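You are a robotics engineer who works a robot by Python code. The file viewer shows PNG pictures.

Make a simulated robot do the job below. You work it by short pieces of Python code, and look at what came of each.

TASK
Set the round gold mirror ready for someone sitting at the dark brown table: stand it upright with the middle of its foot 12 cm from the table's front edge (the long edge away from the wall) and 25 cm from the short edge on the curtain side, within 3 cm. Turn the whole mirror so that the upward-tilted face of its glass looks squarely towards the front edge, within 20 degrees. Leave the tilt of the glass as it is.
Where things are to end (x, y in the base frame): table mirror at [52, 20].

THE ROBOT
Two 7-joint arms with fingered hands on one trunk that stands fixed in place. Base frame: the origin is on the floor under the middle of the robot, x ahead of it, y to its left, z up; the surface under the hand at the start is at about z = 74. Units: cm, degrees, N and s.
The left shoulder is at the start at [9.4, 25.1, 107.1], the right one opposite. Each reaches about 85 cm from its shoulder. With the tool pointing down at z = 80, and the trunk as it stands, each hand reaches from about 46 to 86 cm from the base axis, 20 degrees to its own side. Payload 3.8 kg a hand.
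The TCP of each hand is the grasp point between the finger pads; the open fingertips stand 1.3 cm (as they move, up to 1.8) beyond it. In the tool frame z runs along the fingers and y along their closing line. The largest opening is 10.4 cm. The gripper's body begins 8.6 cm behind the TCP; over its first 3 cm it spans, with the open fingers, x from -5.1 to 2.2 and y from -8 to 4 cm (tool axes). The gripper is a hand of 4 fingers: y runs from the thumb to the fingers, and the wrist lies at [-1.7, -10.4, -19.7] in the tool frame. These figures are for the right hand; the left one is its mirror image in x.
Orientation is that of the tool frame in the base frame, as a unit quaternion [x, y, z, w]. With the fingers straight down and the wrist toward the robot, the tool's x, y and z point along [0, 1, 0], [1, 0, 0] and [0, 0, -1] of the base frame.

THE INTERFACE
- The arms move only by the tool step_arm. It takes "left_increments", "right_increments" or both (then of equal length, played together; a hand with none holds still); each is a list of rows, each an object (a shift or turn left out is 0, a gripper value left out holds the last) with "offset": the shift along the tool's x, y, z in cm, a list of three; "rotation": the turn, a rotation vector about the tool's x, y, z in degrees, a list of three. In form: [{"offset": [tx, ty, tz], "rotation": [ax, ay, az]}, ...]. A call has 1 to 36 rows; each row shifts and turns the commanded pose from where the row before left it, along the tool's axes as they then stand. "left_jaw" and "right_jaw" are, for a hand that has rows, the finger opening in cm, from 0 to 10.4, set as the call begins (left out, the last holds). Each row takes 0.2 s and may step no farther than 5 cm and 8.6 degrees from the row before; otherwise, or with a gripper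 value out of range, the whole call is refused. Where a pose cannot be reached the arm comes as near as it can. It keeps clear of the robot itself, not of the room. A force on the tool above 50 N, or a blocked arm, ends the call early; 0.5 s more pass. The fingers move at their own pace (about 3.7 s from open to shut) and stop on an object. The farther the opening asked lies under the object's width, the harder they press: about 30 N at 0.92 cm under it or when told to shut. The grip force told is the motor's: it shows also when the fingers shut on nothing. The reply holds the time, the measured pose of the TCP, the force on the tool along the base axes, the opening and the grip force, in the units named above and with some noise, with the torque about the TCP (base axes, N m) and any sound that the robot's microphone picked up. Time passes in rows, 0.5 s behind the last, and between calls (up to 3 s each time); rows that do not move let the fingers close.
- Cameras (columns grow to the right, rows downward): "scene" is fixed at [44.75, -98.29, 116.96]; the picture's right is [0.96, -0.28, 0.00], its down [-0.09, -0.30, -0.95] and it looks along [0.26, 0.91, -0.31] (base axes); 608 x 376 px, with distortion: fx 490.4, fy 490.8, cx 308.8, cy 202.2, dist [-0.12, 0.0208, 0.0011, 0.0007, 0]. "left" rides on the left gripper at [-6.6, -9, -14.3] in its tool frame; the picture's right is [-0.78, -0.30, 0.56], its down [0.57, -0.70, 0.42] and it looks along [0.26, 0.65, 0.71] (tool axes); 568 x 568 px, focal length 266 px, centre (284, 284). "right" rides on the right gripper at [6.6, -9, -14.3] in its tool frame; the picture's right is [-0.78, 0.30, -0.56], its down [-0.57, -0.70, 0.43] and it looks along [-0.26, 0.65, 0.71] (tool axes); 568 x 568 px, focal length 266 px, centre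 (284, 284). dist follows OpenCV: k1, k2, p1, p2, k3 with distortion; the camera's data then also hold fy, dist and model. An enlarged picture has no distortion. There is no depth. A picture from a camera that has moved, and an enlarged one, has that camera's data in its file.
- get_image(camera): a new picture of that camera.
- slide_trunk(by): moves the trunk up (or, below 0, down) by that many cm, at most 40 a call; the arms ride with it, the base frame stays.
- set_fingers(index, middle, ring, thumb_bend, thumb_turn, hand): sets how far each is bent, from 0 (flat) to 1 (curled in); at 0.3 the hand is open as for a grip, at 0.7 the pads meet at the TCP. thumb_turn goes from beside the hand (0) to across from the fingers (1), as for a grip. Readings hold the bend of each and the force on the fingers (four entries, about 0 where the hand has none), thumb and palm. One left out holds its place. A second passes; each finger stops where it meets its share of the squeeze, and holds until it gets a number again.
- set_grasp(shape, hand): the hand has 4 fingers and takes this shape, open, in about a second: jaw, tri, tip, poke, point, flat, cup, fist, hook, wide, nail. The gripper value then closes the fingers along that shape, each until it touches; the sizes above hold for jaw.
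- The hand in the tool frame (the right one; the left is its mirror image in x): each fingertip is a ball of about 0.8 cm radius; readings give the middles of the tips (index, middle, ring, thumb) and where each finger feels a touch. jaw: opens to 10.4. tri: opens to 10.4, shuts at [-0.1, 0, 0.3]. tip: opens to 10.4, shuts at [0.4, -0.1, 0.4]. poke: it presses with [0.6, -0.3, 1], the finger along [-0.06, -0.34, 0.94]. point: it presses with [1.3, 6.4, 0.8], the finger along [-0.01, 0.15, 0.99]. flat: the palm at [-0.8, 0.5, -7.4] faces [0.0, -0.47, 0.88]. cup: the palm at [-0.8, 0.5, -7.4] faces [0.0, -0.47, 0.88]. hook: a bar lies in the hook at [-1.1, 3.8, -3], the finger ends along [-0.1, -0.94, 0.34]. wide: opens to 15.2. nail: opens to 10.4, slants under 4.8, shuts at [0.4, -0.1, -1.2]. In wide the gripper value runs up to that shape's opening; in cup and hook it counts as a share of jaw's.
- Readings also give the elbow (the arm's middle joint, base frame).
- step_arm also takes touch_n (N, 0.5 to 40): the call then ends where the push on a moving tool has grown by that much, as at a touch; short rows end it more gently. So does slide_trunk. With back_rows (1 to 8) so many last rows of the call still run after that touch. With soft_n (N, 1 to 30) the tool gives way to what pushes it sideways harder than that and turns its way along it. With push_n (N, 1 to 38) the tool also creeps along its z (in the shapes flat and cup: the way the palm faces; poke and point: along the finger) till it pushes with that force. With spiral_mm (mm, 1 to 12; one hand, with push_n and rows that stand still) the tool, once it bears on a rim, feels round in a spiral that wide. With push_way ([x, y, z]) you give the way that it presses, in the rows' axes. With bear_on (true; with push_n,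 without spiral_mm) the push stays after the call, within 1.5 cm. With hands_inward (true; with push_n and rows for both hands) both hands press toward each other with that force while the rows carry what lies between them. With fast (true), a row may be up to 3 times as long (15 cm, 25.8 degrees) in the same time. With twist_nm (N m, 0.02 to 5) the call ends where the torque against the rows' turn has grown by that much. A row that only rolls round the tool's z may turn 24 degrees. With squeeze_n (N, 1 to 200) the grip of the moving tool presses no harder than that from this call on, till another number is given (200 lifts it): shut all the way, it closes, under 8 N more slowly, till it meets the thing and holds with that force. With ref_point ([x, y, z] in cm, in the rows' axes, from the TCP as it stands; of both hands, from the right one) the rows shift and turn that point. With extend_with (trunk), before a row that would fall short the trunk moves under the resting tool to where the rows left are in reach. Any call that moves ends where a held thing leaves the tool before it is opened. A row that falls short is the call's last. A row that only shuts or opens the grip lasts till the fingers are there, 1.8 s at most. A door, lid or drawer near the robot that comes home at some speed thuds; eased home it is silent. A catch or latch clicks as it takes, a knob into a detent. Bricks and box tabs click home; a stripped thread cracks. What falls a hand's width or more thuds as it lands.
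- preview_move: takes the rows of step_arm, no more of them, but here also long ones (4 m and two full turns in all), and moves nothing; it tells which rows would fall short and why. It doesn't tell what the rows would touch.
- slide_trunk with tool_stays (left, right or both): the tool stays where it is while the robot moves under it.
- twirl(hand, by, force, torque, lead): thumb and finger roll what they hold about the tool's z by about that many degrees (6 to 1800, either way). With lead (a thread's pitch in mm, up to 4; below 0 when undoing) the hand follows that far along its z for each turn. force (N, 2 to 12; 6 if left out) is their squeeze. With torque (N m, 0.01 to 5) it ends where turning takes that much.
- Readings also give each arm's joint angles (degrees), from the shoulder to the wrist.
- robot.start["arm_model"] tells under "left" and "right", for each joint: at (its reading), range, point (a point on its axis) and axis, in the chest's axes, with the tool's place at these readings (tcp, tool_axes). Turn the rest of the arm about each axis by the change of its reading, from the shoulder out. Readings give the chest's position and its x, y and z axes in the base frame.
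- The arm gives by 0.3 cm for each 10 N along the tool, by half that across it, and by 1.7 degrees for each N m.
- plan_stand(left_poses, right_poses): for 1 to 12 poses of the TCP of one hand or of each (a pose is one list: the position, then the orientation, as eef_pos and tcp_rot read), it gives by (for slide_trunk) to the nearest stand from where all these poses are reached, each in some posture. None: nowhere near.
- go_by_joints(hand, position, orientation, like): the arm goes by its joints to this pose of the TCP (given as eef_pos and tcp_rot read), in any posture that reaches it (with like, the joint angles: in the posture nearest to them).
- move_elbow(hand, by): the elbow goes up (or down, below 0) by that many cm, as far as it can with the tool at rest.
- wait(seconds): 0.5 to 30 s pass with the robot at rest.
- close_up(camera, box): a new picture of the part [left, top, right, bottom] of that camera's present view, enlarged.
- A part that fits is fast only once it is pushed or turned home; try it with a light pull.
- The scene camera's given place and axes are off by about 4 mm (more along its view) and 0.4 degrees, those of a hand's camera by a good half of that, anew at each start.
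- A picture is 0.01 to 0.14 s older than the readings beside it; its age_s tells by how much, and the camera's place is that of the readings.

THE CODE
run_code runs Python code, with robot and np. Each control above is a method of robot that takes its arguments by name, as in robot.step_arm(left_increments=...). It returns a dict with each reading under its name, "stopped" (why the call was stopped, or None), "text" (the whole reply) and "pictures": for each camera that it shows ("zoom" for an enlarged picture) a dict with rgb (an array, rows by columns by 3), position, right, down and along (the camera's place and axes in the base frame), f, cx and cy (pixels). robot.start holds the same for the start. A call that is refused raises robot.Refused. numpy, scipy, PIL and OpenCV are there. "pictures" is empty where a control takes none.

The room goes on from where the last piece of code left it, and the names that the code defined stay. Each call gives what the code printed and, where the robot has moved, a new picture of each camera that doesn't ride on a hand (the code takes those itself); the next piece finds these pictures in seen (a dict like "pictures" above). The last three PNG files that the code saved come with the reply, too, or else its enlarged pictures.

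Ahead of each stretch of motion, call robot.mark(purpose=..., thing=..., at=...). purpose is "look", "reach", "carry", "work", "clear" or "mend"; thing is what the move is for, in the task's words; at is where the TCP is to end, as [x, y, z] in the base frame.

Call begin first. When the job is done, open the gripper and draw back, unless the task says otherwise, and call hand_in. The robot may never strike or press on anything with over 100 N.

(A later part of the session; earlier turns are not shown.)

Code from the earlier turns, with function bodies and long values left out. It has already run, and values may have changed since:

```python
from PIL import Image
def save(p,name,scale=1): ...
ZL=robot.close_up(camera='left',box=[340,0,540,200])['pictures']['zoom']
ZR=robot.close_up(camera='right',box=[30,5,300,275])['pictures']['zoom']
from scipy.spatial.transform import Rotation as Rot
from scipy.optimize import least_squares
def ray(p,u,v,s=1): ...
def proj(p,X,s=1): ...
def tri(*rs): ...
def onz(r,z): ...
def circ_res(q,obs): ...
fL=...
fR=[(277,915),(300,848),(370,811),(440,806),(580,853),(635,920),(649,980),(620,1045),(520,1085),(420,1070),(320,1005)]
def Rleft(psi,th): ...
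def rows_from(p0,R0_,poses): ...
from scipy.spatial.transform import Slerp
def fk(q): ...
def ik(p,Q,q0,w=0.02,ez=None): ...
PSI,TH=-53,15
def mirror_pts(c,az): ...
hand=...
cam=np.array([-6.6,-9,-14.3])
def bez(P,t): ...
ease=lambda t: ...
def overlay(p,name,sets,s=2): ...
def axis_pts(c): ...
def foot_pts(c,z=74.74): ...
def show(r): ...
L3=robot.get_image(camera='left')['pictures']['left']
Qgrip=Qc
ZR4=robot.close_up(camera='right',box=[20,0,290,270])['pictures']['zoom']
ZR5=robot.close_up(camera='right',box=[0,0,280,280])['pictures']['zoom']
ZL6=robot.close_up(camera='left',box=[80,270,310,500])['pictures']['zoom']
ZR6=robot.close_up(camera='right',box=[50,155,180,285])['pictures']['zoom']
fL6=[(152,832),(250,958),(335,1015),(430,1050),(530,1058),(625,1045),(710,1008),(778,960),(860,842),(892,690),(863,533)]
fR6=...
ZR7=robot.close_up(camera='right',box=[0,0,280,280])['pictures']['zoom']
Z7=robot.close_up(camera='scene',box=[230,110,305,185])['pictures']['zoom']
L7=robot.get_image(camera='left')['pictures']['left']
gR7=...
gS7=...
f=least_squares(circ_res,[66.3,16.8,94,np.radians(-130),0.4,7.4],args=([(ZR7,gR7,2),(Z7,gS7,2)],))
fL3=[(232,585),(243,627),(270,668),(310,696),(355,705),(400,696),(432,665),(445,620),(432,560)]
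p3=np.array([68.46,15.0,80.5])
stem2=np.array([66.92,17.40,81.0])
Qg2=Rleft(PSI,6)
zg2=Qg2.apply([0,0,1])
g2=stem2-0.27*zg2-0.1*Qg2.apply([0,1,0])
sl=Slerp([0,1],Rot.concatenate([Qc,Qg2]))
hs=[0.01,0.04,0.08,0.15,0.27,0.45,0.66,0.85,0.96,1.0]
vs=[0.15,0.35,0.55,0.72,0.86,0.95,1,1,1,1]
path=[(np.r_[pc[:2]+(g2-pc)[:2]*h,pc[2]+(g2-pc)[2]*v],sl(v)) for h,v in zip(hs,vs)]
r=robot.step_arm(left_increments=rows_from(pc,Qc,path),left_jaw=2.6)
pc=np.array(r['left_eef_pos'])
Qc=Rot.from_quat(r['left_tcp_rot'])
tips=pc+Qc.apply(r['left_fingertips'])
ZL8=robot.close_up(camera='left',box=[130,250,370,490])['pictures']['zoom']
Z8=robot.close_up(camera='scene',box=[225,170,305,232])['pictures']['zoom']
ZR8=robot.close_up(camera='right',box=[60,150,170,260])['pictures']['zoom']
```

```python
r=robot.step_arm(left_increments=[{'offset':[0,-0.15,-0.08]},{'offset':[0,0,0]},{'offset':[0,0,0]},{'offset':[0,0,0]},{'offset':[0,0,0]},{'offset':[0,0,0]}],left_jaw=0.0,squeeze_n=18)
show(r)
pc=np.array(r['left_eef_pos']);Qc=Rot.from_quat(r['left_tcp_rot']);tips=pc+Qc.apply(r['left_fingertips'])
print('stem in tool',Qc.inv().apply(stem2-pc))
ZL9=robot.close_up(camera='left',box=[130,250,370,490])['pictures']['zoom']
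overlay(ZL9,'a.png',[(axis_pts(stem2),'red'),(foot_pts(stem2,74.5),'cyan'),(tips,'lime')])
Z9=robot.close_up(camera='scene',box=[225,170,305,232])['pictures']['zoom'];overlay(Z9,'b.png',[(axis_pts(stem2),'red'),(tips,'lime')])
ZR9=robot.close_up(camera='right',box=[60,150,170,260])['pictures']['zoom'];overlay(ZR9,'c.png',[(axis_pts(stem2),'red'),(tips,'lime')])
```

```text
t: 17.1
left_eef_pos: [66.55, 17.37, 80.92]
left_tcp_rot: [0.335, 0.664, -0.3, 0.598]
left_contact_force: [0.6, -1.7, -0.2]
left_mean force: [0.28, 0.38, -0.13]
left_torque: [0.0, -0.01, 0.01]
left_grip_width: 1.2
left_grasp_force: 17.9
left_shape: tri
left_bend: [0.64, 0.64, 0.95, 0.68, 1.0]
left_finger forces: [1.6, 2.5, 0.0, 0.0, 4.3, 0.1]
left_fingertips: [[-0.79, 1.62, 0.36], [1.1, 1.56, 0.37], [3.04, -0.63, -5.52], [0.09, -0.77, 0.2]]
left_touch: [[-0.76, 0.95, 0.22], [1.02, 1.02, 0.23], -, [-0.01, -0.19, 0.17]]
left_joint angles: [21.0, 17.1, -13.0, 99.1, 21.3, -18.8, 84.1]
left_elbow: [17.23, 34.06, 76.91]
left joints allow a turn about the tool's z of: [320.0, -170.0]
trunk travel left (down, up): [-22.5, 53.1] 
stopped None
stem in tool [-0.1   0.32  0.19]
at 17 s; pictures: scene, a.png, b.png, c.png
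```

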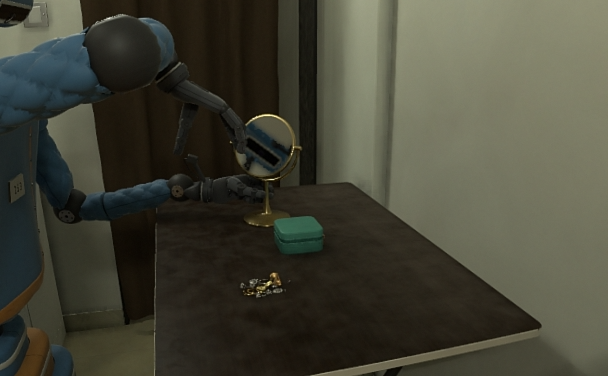

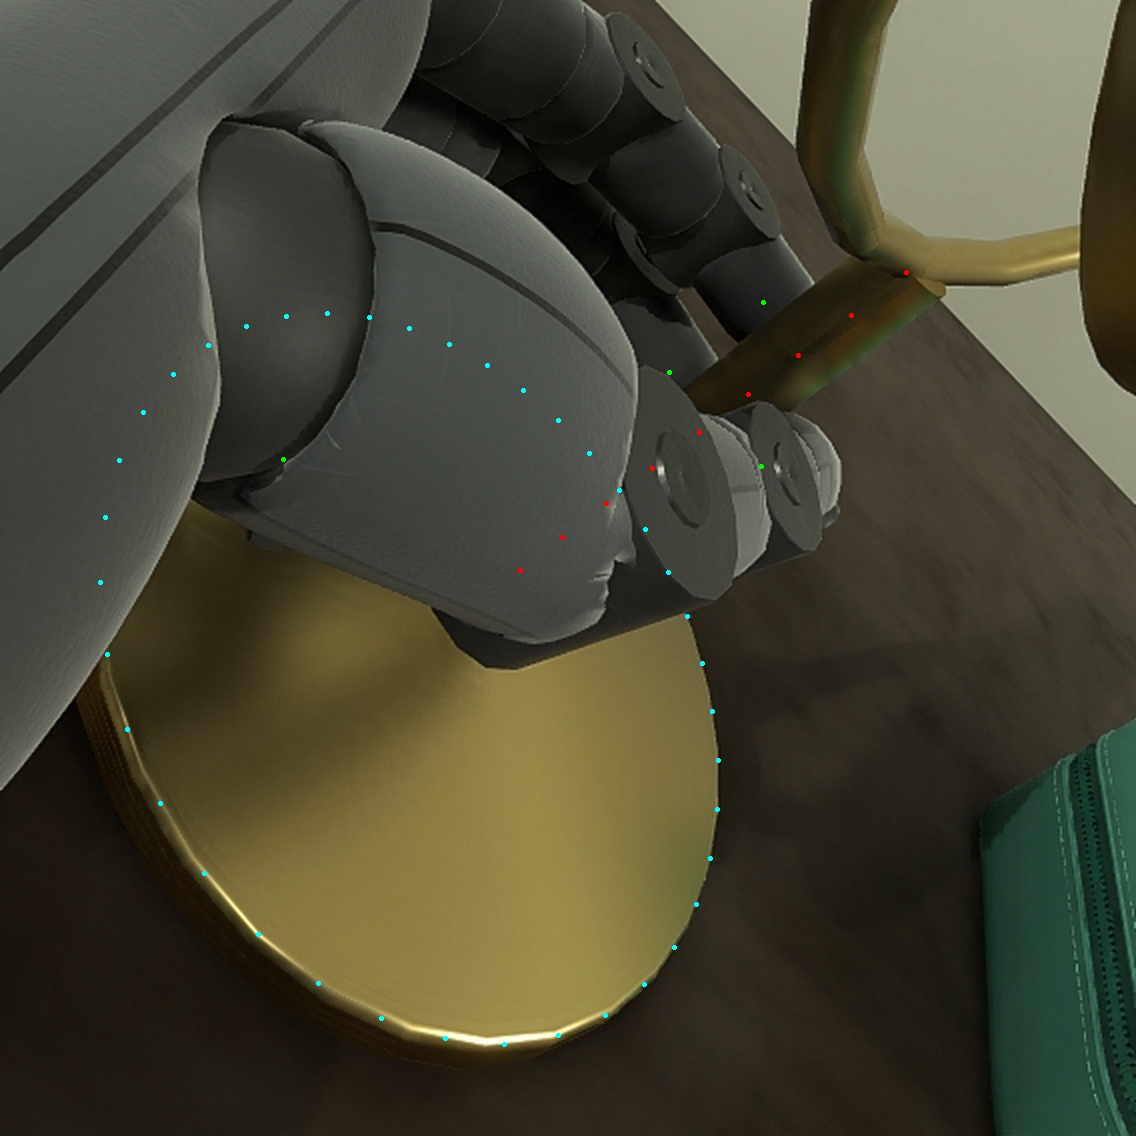

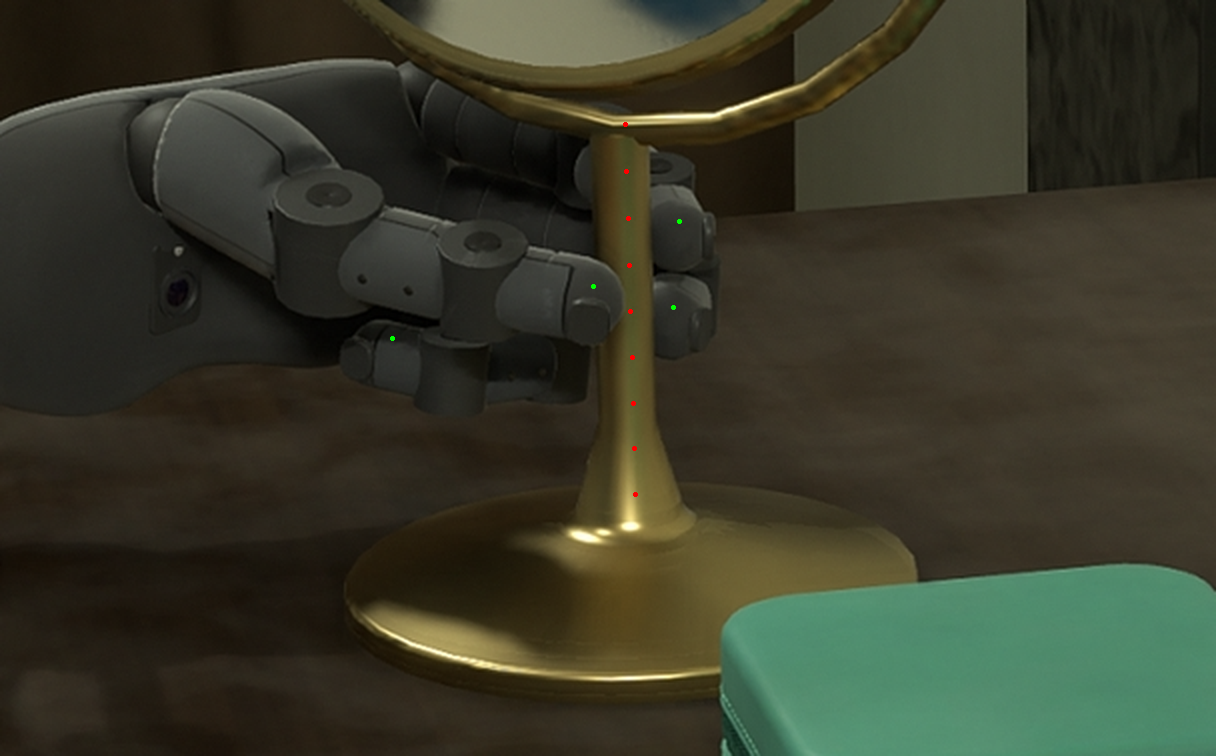

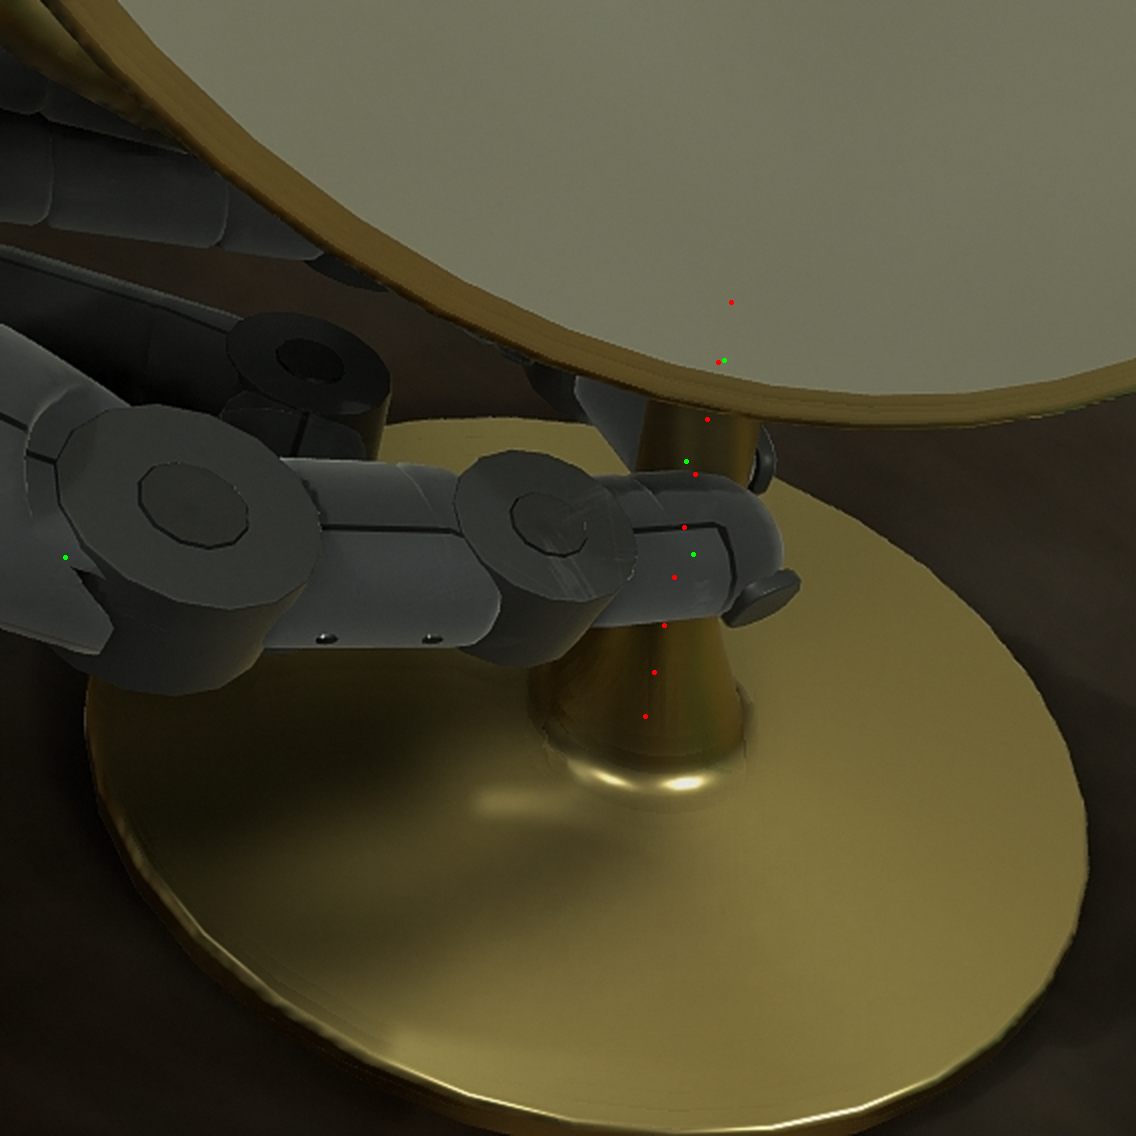

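```python
r=robot.wait(seconds=0.7);show(r)
ZR10=robot.close_up(camera='right',box=[60,150,170,260])['pictures']['zoom'];overlay(ZR10,'c.png',[(axis_pts(stem2),'red')])
```

```text
t: 17.8
left_eef_pos: [66.56, 17.32, 80.93]
left_tcp_rot: [0.335, 0.664, -0.299, 0.598]
left_contact_force: [-0.6, -2.4, -0.7]
left_mean force: [0.08, -1.51, 0.16]
left_torque: [0.0, -0.01, -0.02]
left_grip_width: 1.09
left_grasp_force: 18.4
left_shape: tri
left_bend: [0.65, 0.64, 1.0, 0.72, 1.0]
left_finger forces: [6.7, 6.9, 0.0, 0.1, 14.8, 0.0]
left_fingertips: [[-0.76, 1.5, 0.42], [1.08, 1.58, 0.29], [3.01, -0.66, -6.12], [0.04, -0.69, 0.2]]
left_touch: [[-0.77, 0.99, 0.17], [1.08, 1.01, 0.3], -, [0.01, -0.15, 0.13]]
left_joint angles: [21.0, 17.0, -13.0, 99.0, 21.3, -18.7, 84.1]
left_elbow: [17.23, 34.06, 76.91]
trunk travel left (down, up): [-22.5, 53.1] 
stopped None
at 18 s; pictures: scene, c.png
```

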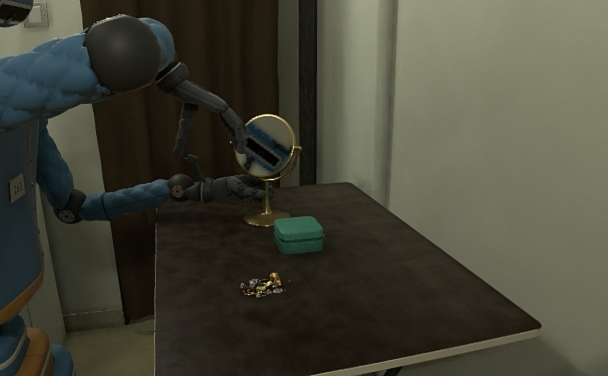

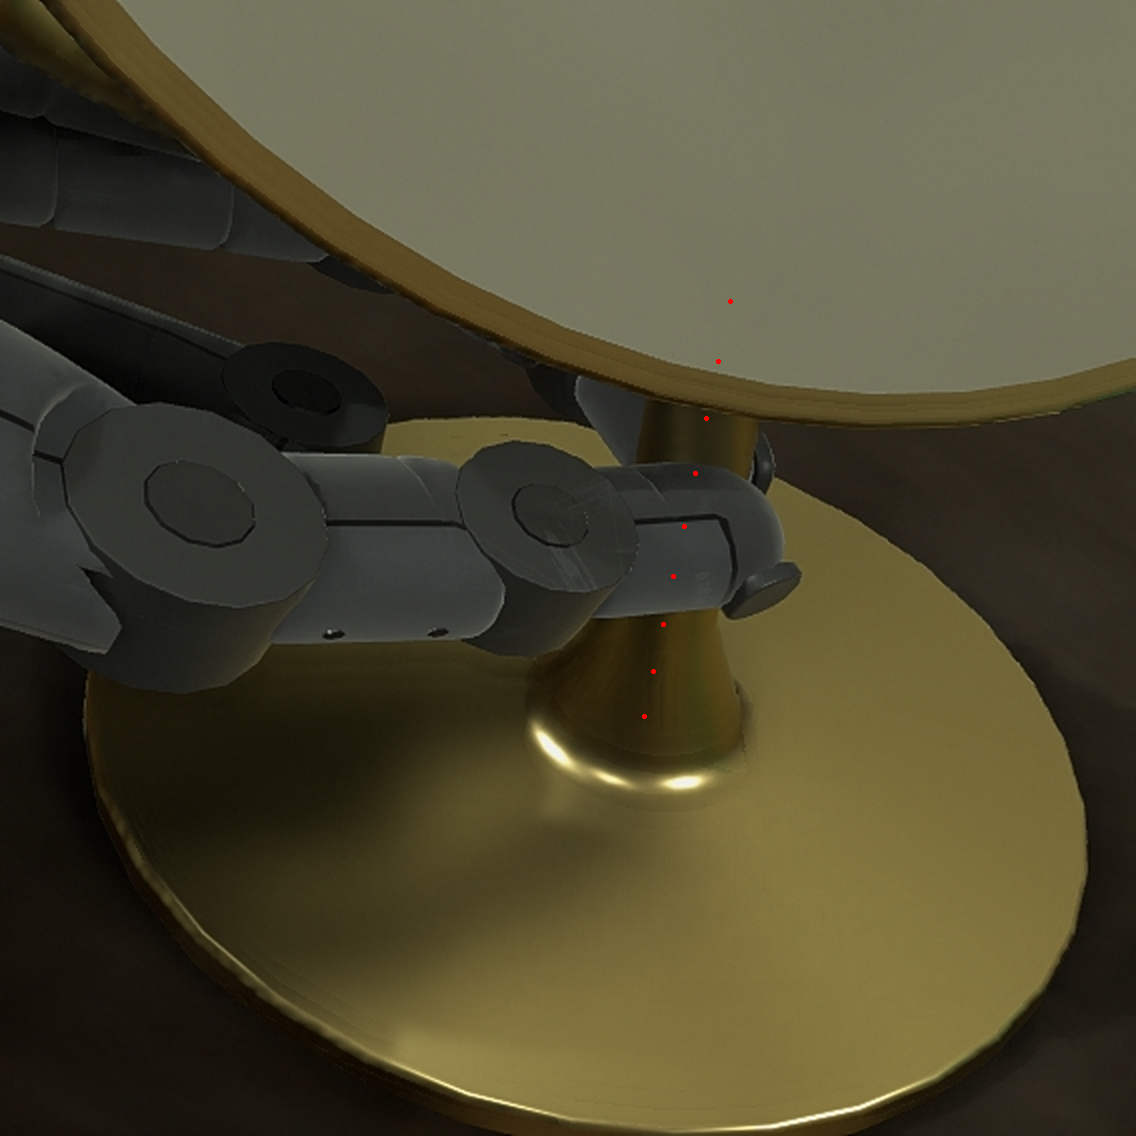

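```python
pc=np.array(r['left_eef_pos']);Qc=Rot.from_quat(r['left_tcp_rot']);grip_z=pc[2];Qgrip=Qc;pgrip=pc
L10=robot.get_image(camera='left')['pictures']['left']
robot.mark(purpose='carry',thing='round gold mirror',at=[52.0,20.0,float(grip_z)])
r=robot.step_arm(left_increments=rows_from(pc,Qc,[(pc+[0,0,h],Qc) for h in (0.25,0.6,1.0,1.3)]))
show(r)
pc=np.array(r['left_eef_pos']);Qc=Rot.from_quat(r['left_tcp_rot'])
L11=robot.get_image(camera='left')['pictures']['left']
Image.fromarray(np.hstack([L10['rgb'],L11['rgb']]).astype(np.uint8)).save('a.png')
Z11=robot.close_up(camera='scene',box=[225,105,325,240])['pictures']['zoom'];save(Z11,'b.png',2)
ZR11=robot.close_up(camera='right',box=[60,150,170,260])['pictures']['zoom'];overlay(ZR11,'c.png',[(axis_pts(stem2),'red')])
```

```text
t: 19.4
left_eef_pos: [66.5, 17.44, 82.42]
left_tcp_rot: [0.334, 0.664, -0.3, 0.597]
left_contact_force: [-0.2, -0.3, -5.8]
left_torque: [-0.05, 0.02, -0.01]
left_grip_width: 1.05
left_grasp_force: 17.5
left_shape: tri
left_bend: [0.65, 0.64, 1.0, 0.72, 1.0]
left_finger forces: [6.8, 7.8, 0.0, 0.0, 14.7, 0.0]
left_fingertips: [[-0.76, 1.5, 0.42], [1.08, 1.58, 0.29], [2.97, -0.51, -6.49], [0.16, -0.68, 0.23]]
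left_touch: [[-0.79, 1.05, 0.27], [1.16, 1.1, 0.24], -, [0.08, -0.08, 0.13]]
left_joint angles: [21.0, 17.0, -12.0, 101.7, 21.1, -21.6, 84.4]
left_elbow: [17.23, 34.06, 76.91]
left joints allow a turn about the tool's z of: [320.0, -160.0]
trunk travel left (down, up): [-22.5, 53.1] 
stopped None
at 19 s; pictures: scene, a.png, b.png, c.png
```

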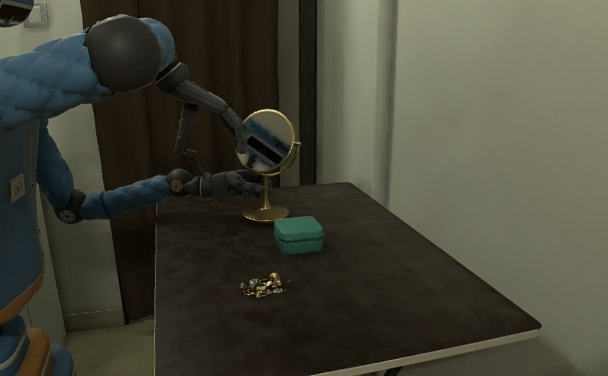

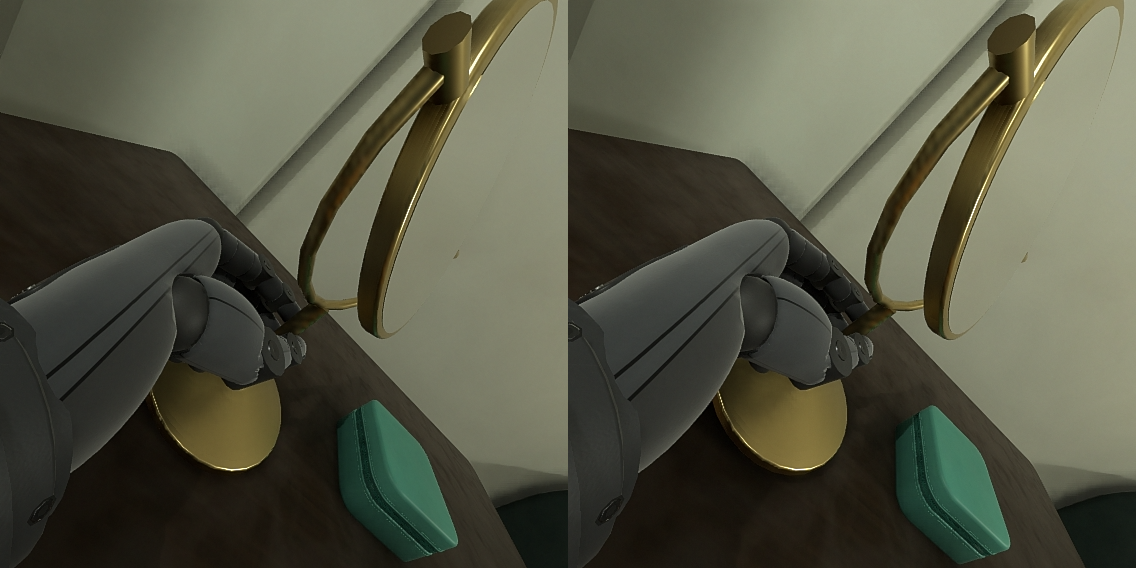

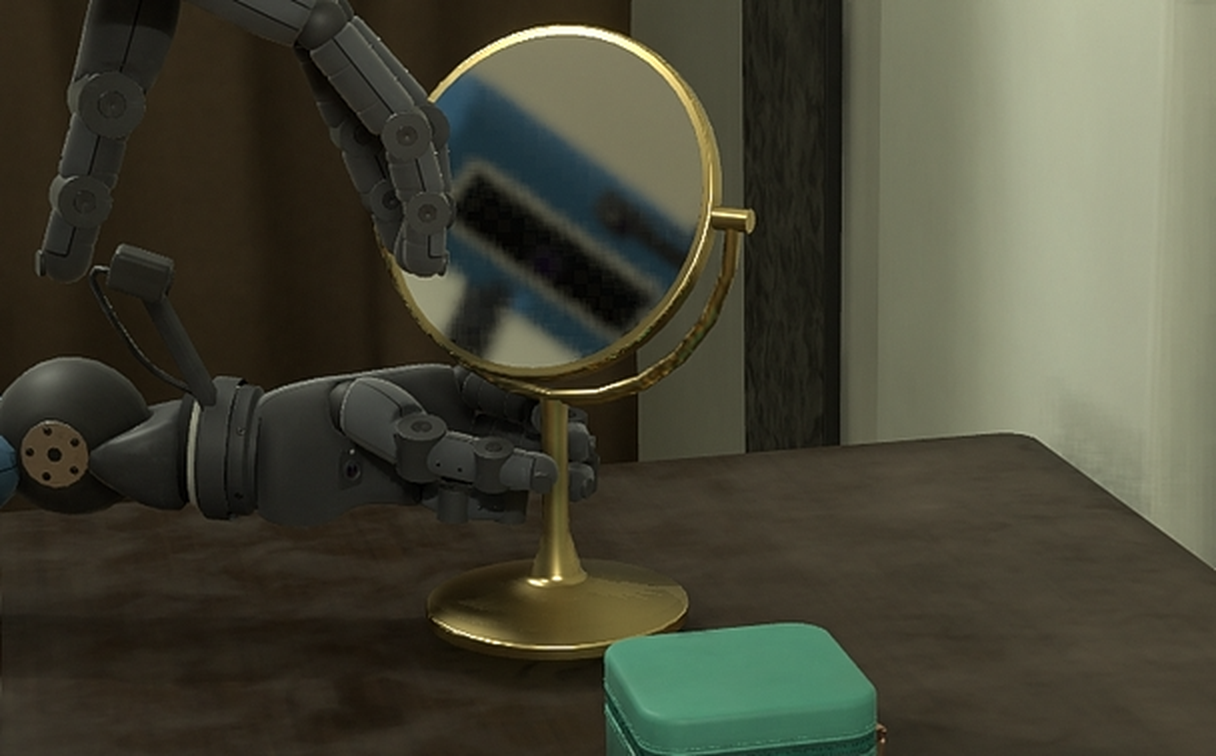

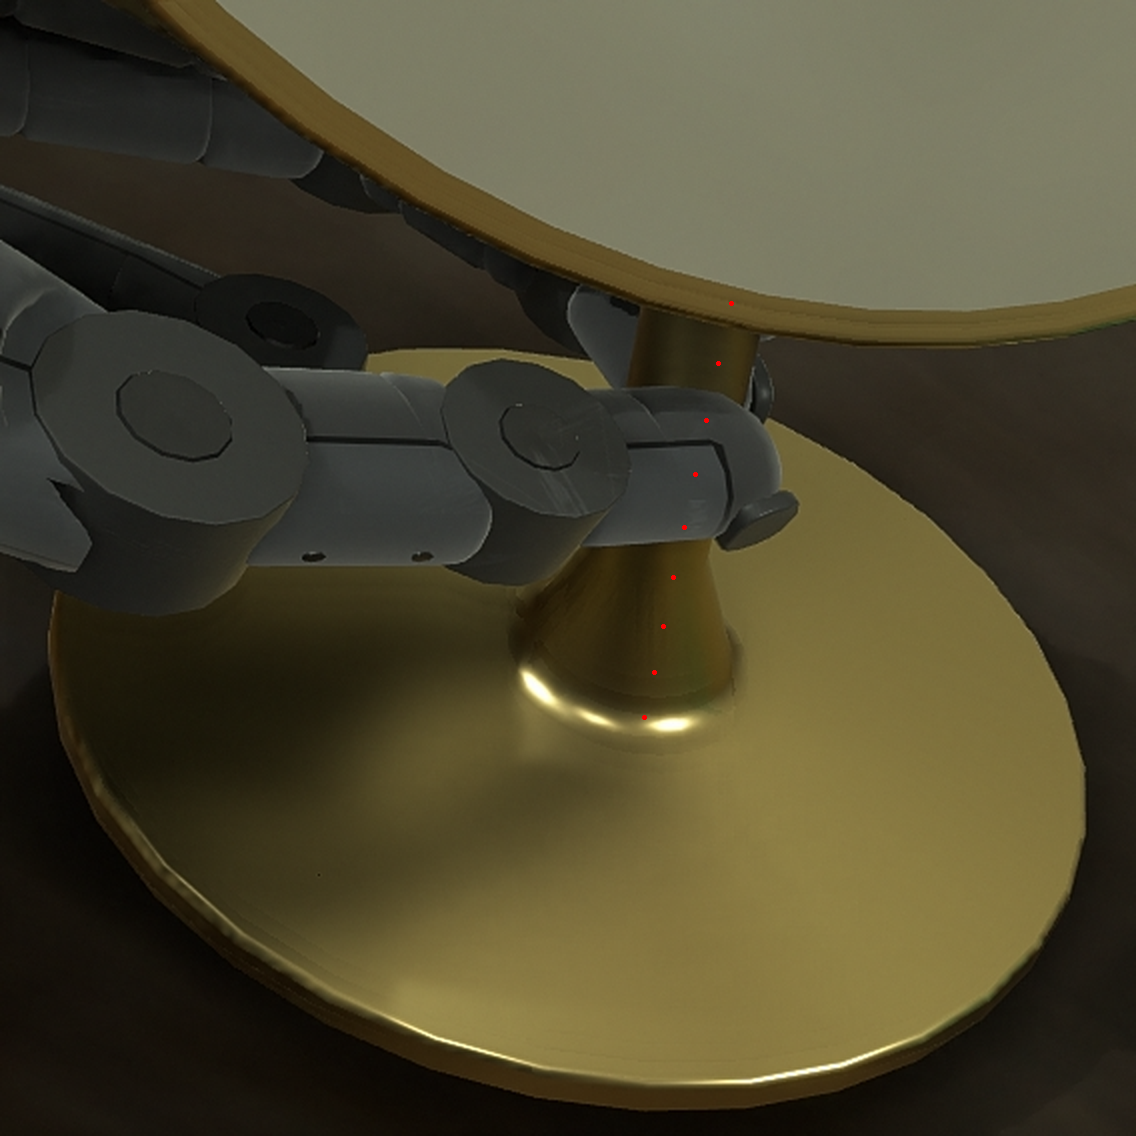

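```python
off=np.array([0,0.45,0.2])           # stem in the tool frame
s0=pc+Qc.apply(off);s1=np.array([52,20,s0[2]]);turn=-51.0
sm=lambda t:t*t*(3-2*t)
path=[]
for t in np.linspace(0,1,19)[1:]:
    s=sm(t);Q=Rot.from_euler('z',turn*s,degrees=True)*Qc
    path.append((s0+(s1-s0)*s+[0,0,0.3*np.sin(np.pi*s)]-Q.apply(off),Q))
rows=rows_from(pc,Qc,path)
pv=robot.preview_move(left_increments=rows);print(pv['text'])
if pv['text'].startswith('every row'):
    r=robot.step_arm(left_increments=rows);show(r)
    pc=np.array(r['left_eef_pos']);Qc=Rot.from_quat(r['left_tcp_rot'])
    L12=robot.get_image(camera='left')['pictures']['left']
    Image.fromarray(np.hstack([L11['rgb'],L12['rgb']]).astype(np.uint8)).save('a.png')
    Z12=robot.close_up(camera='scene',box=[150,100,260,240])['pictures']['zoom'];save(Z12,'b.png',2)
    R12=robot.get_image(camera='right')['pictures']['right'];save(R12,'c.png',1.5)
```

```text
every row is in reach
left fingertips at the last pose, as now bent (base frame): [[52.9, 19.5, 83.1], [53.1, 19.7, 81.2], [52.7, 26.9, 80.0], [50.9, 20.3, 82.2]]
t: 23.5
left_eef_pos: [51.75, 20.57, 82.32]
left_tcp_rot: [0.585, 0.458, -0.528, 0.412]
left_contact_force: [1.3, 0.6, -5.4]
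left_torque: [0.0, 0.03, -0.01]
left_grip_width: 1.12
left_grasp_force: 17.8
left_shape: tri
left_bend: [0.65, 0.65, 1.0, 0.72, 1.0]
left_finger forces: [8.1, 7.0, 0.0, 0.1, 14.7, 0.1]
left_fingertips: [[-0.8, 1.46, 0.34], [1.09, 1.46, 0.32], [2.97, -0.4, -6.37], [0.02, -0.7, 0.23]]
left_touch: [[-0.87, 0.92, 0.27], [1.09, 1.0, 0.2], -, [-0.03, -0.08, 0.09]]
left_joint angles: [73.9, 65.4, -98.0, 93.0, 18.2, 41.9, 131.8]
left_elbow: [23.48, 53.3, 99.25]
left joints allow a turn about the tool's z of: [90.0, -30.0]
trunk travel left (down, up): [-22.5, 53.1] 
stopped None
at 23 s; pictures: scene, a.png, b.png, c.png
```

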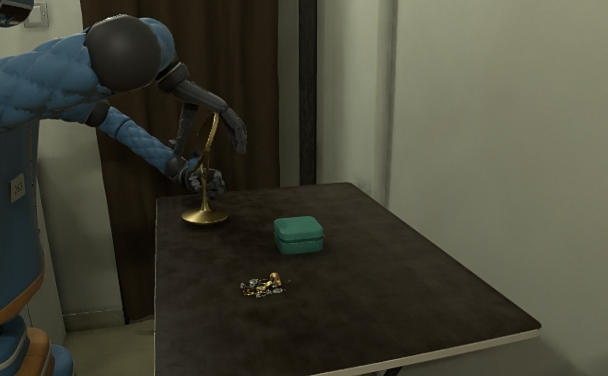

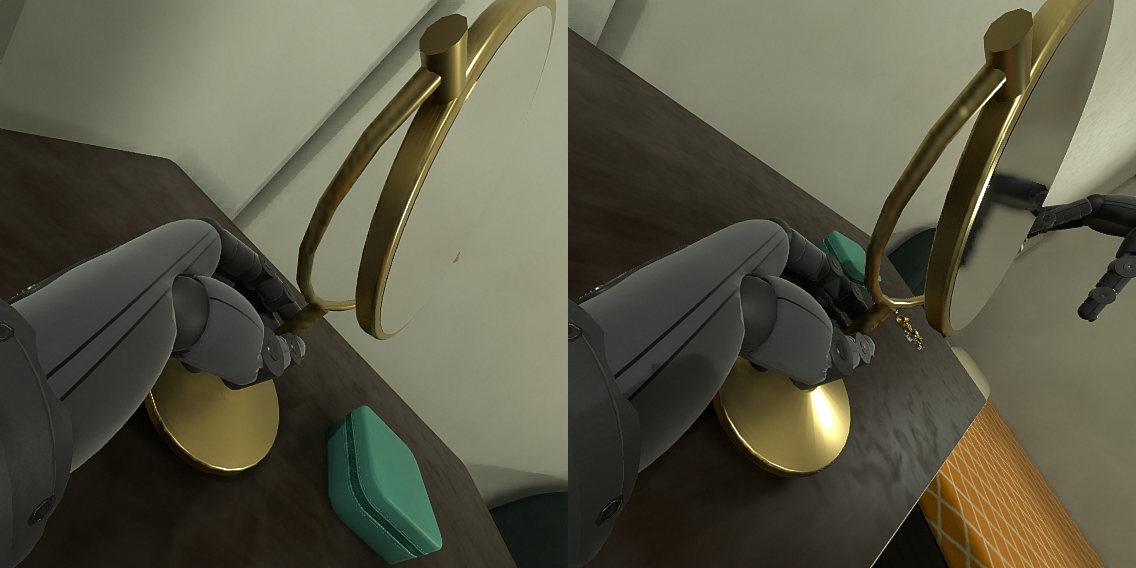

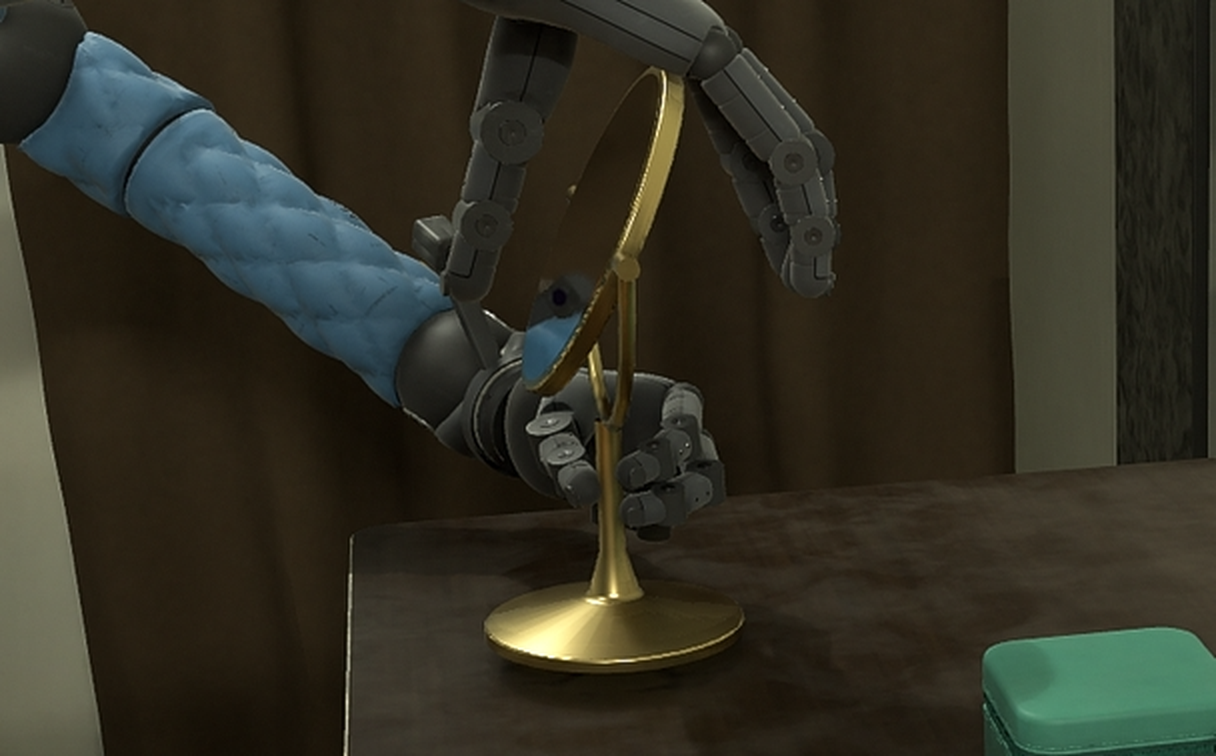

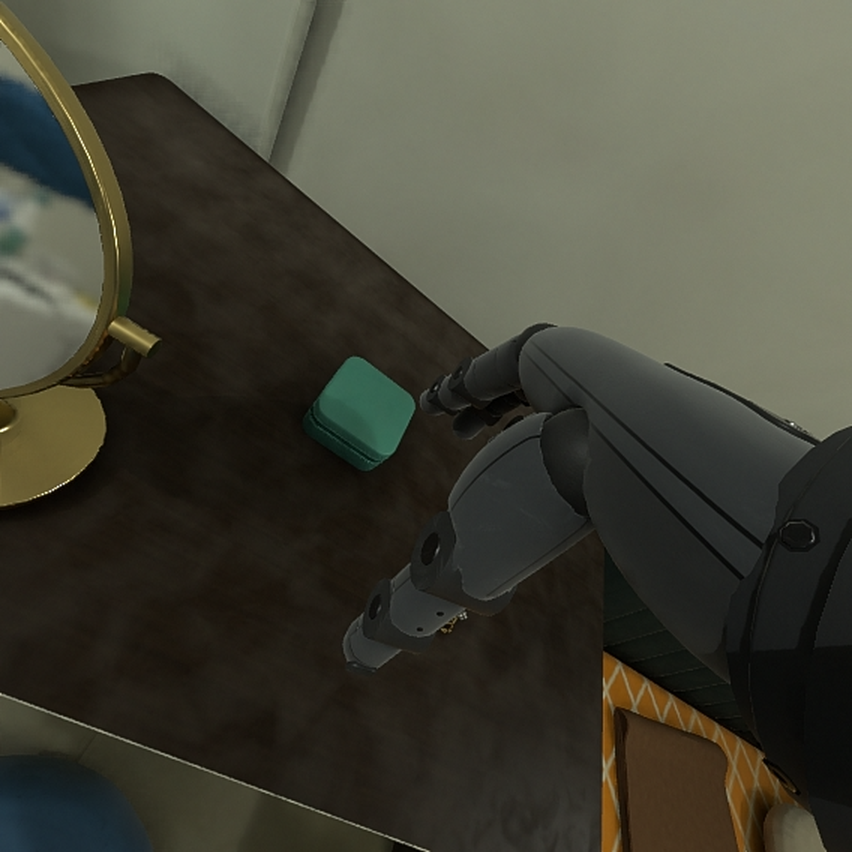

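```python
a,ea=tri(ray(Z12,627,268,2),ray(R12,154,347,1.5));b,eb=tri(ray(Z12,576,190,2),ray(L12,1008-568,31))
print(a,ea,b,eb,np.degrees(np.arctan2(*(b-a)[1::-1]))+90)
d=pc[2]-grip_z+0.05
r=robot.step_arm(left_increments=rows_from(pc,Qc,[(pc+np.array([0,0,-d*h]),Qc) for h in (0.2,0.45,0.67,0.82,0.92,1.0)]));show(r)
pc=np.array(r['left_eef_pos']);Qc=Rot.from_quat(r['left_tcp_rot'])
Z13=robot.close_up(camera='scene',box=[150,100,260,240])['pictures']['zoom'];save(Z13,'b.png',2)
```

```text
[52.76 11.03 94.26] [0.28 0.28] [51.65 29.99 94.21] [0.1 0.1] 183.35630093571166
t: 25.0
left_eef_pos: [51.59, 20.4, 81.01]
left_tcp_rot: [0.585, 0.458, -0.527, 0.412]
left_contact_force: [-0.8, 0.1, -3.6]
left_torque: [0.01, 0.01, -0.01]
left_grip_width: 1.13
left_grasp_force: 17.4
left_shape: tri
left_bend: [0.66, 0.65, 1.0, 0.72, 1.0]
left_finger forces: [7.2, 7.7, 0.0, 0.0, 15.2, 0.0]
left_fingertips: [[-0.8, 1.46, 0.34], [1.09, 1.46, 0.32], [2.97, -0.4, -6.37], [0.02, -0.7, 0.23]]
left_touch: [[-0.77, 0.98, 0.15], [1.09, 0.97, 0.17], -, [-0.07, -0.18, 0.1]]
left_joint angles: [72.1, 64.1, -97.6, 91.2, 18.9, 42.7, 130.0]
left_elbow: [23.85, 52.51, 98.75]
left joints allow a turn about the tool's z of: [90.0, -30.0]
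trunk travel left (down, up): [-22.5, 53.1] 
stopped None
at 25 s; pictures: scene, b.png
```

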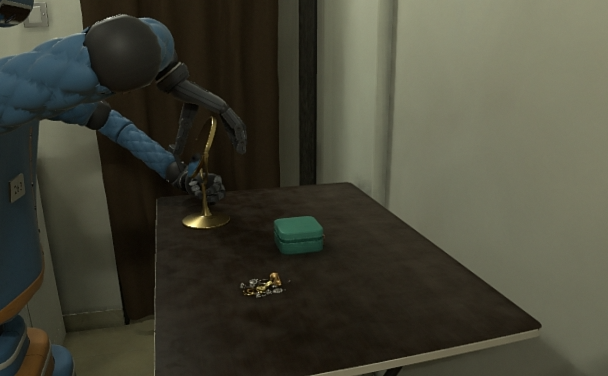

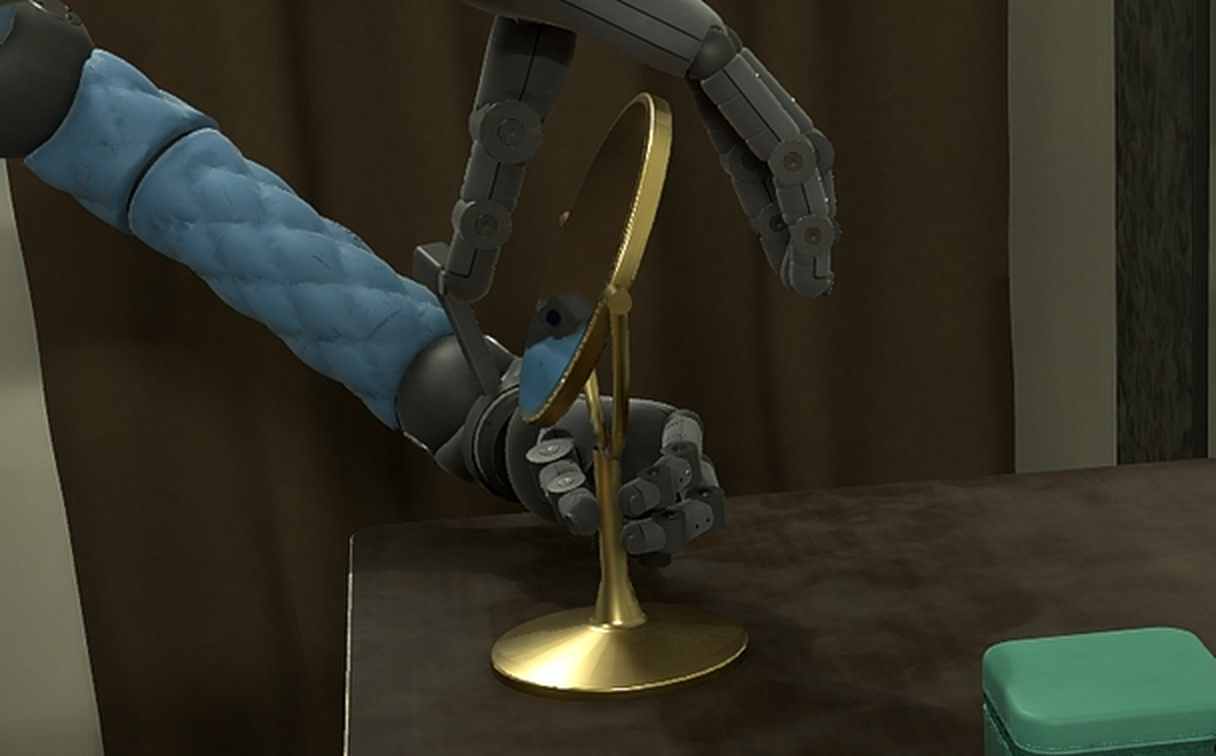

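```python
r=robot.step_arm(left_increments=rows_from(pc,Qc,[(pc+np.array([0,0,-0.15]),Qc)]));print(r['left_eef_pos'],r['left_contact_force'],r['left_finger forces'],r['stopped'])
pc=np.array(r['left_eef_pos']);Qc=Rot.from_quat(r['left_tcp_rot']);zc=Qc.apply([0,0,1])
away=np.array([52.5,39.5,86.0])
path=[(pc,Qc)]*4+[(bez([pc,pc-12*zc,away],sm(t)),Rot.from_euler('z',18*sm(t)**2,degrees=True)*Qc) for t in np.linspace(0,1,13)[1:]]
rows=rows_from(pc,Qc,path)
pv=robot.preview_move(left_increments=rows);print(pv['text'])
MP2=mirror_pts([52.1,20.2],183)
print([round(np.min(np.linalg.norm((p+Q.apply(np.vstack([hand,cam])))[:,None]-MP2,axis=2)),1) for p,Q in path])
if pv['text'].startswith('every row') and r['left_contact_force'][2]>-3.5:
    robot.mark(purpose='clear',thing='round gold mirror',at=[float(a) for a in away])
    r=robot.step_arm(left_increments=rows,left_jaw=7.0);show(r)
    L14=robot.get_image(camera='left')['pictures']['left'];save(L14,'a.png',2)
    Z14=robot.close_up(camera='scene',box=[150,100,260,240])['pictures']['zoom'];save(Z14,'b.png',2)
    R14=robot.get_image(camera='right')['pictures']['right'];save(R14,'c.png',2)
```

```text
[51.59, 20.4, 80.98] [-0.1, 0.8, -1.4] [7.5, 7.3, 0.1, 0.1, 15.0, 0.0] None
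every row is in reach
left fingertips at the last pose, as now bent (base frame): [[54.1, 39.1, 86.6], [54.1, 39.3, 84.7], [51.7, 46.0, 83.6], [51.8, 39.1, 85.8]]
[np.float64(5.0), np.float64(5.0), np.float64(5.0), np.float64(5.0), np.float64(5.1), np.float64(5.3), np.float64(6.0), np.float64(6.4), np.float64(7.1), np.float64(7.9), np.float64(8.9), np.float64(9.9), np.float64(10.8), np.float64(11.6), np.float64(12.0), np.float64(12.2)]
t: 31.2
left_eef_pos: [52.56, 39.35, 85.98]
left_tcp_rot: [0.507, 0.543, -0.459, 0.488]
left_contact_force: [0.1, 0.5, -0.3]
left_torque: [0.01, -0.03, -0.01]
left_grip_width: 6.94
left_grasp_force: 0.1
left_shape: tri
left_bend: [0.43, 0.43, 0.95, 0.44, 0.99]
left_finger forces: [0.0, 0.0, 0.0, 0.1, 0.1, 0.0]
left_fingertips: [[-1.03, 4.29, 0.42], [1.07, 4.39, 0.39], [3.02, -0.69, -5.35], [0.06, -4.28, 0.33]]
left_joint angles: [71.9, 81.9, -94.4, 84.2, 22.6, 51.9, 136.2]
left_elbow: [15.75, 56.4, 103.58]
left joints allow a turn about the tool's z of: [80.0, -20.0]
trunk travel left (down, up): [-22.5, 53.1] 
stopped None
at 31 s; pictures: scene, a.png, b.png, c.png
```

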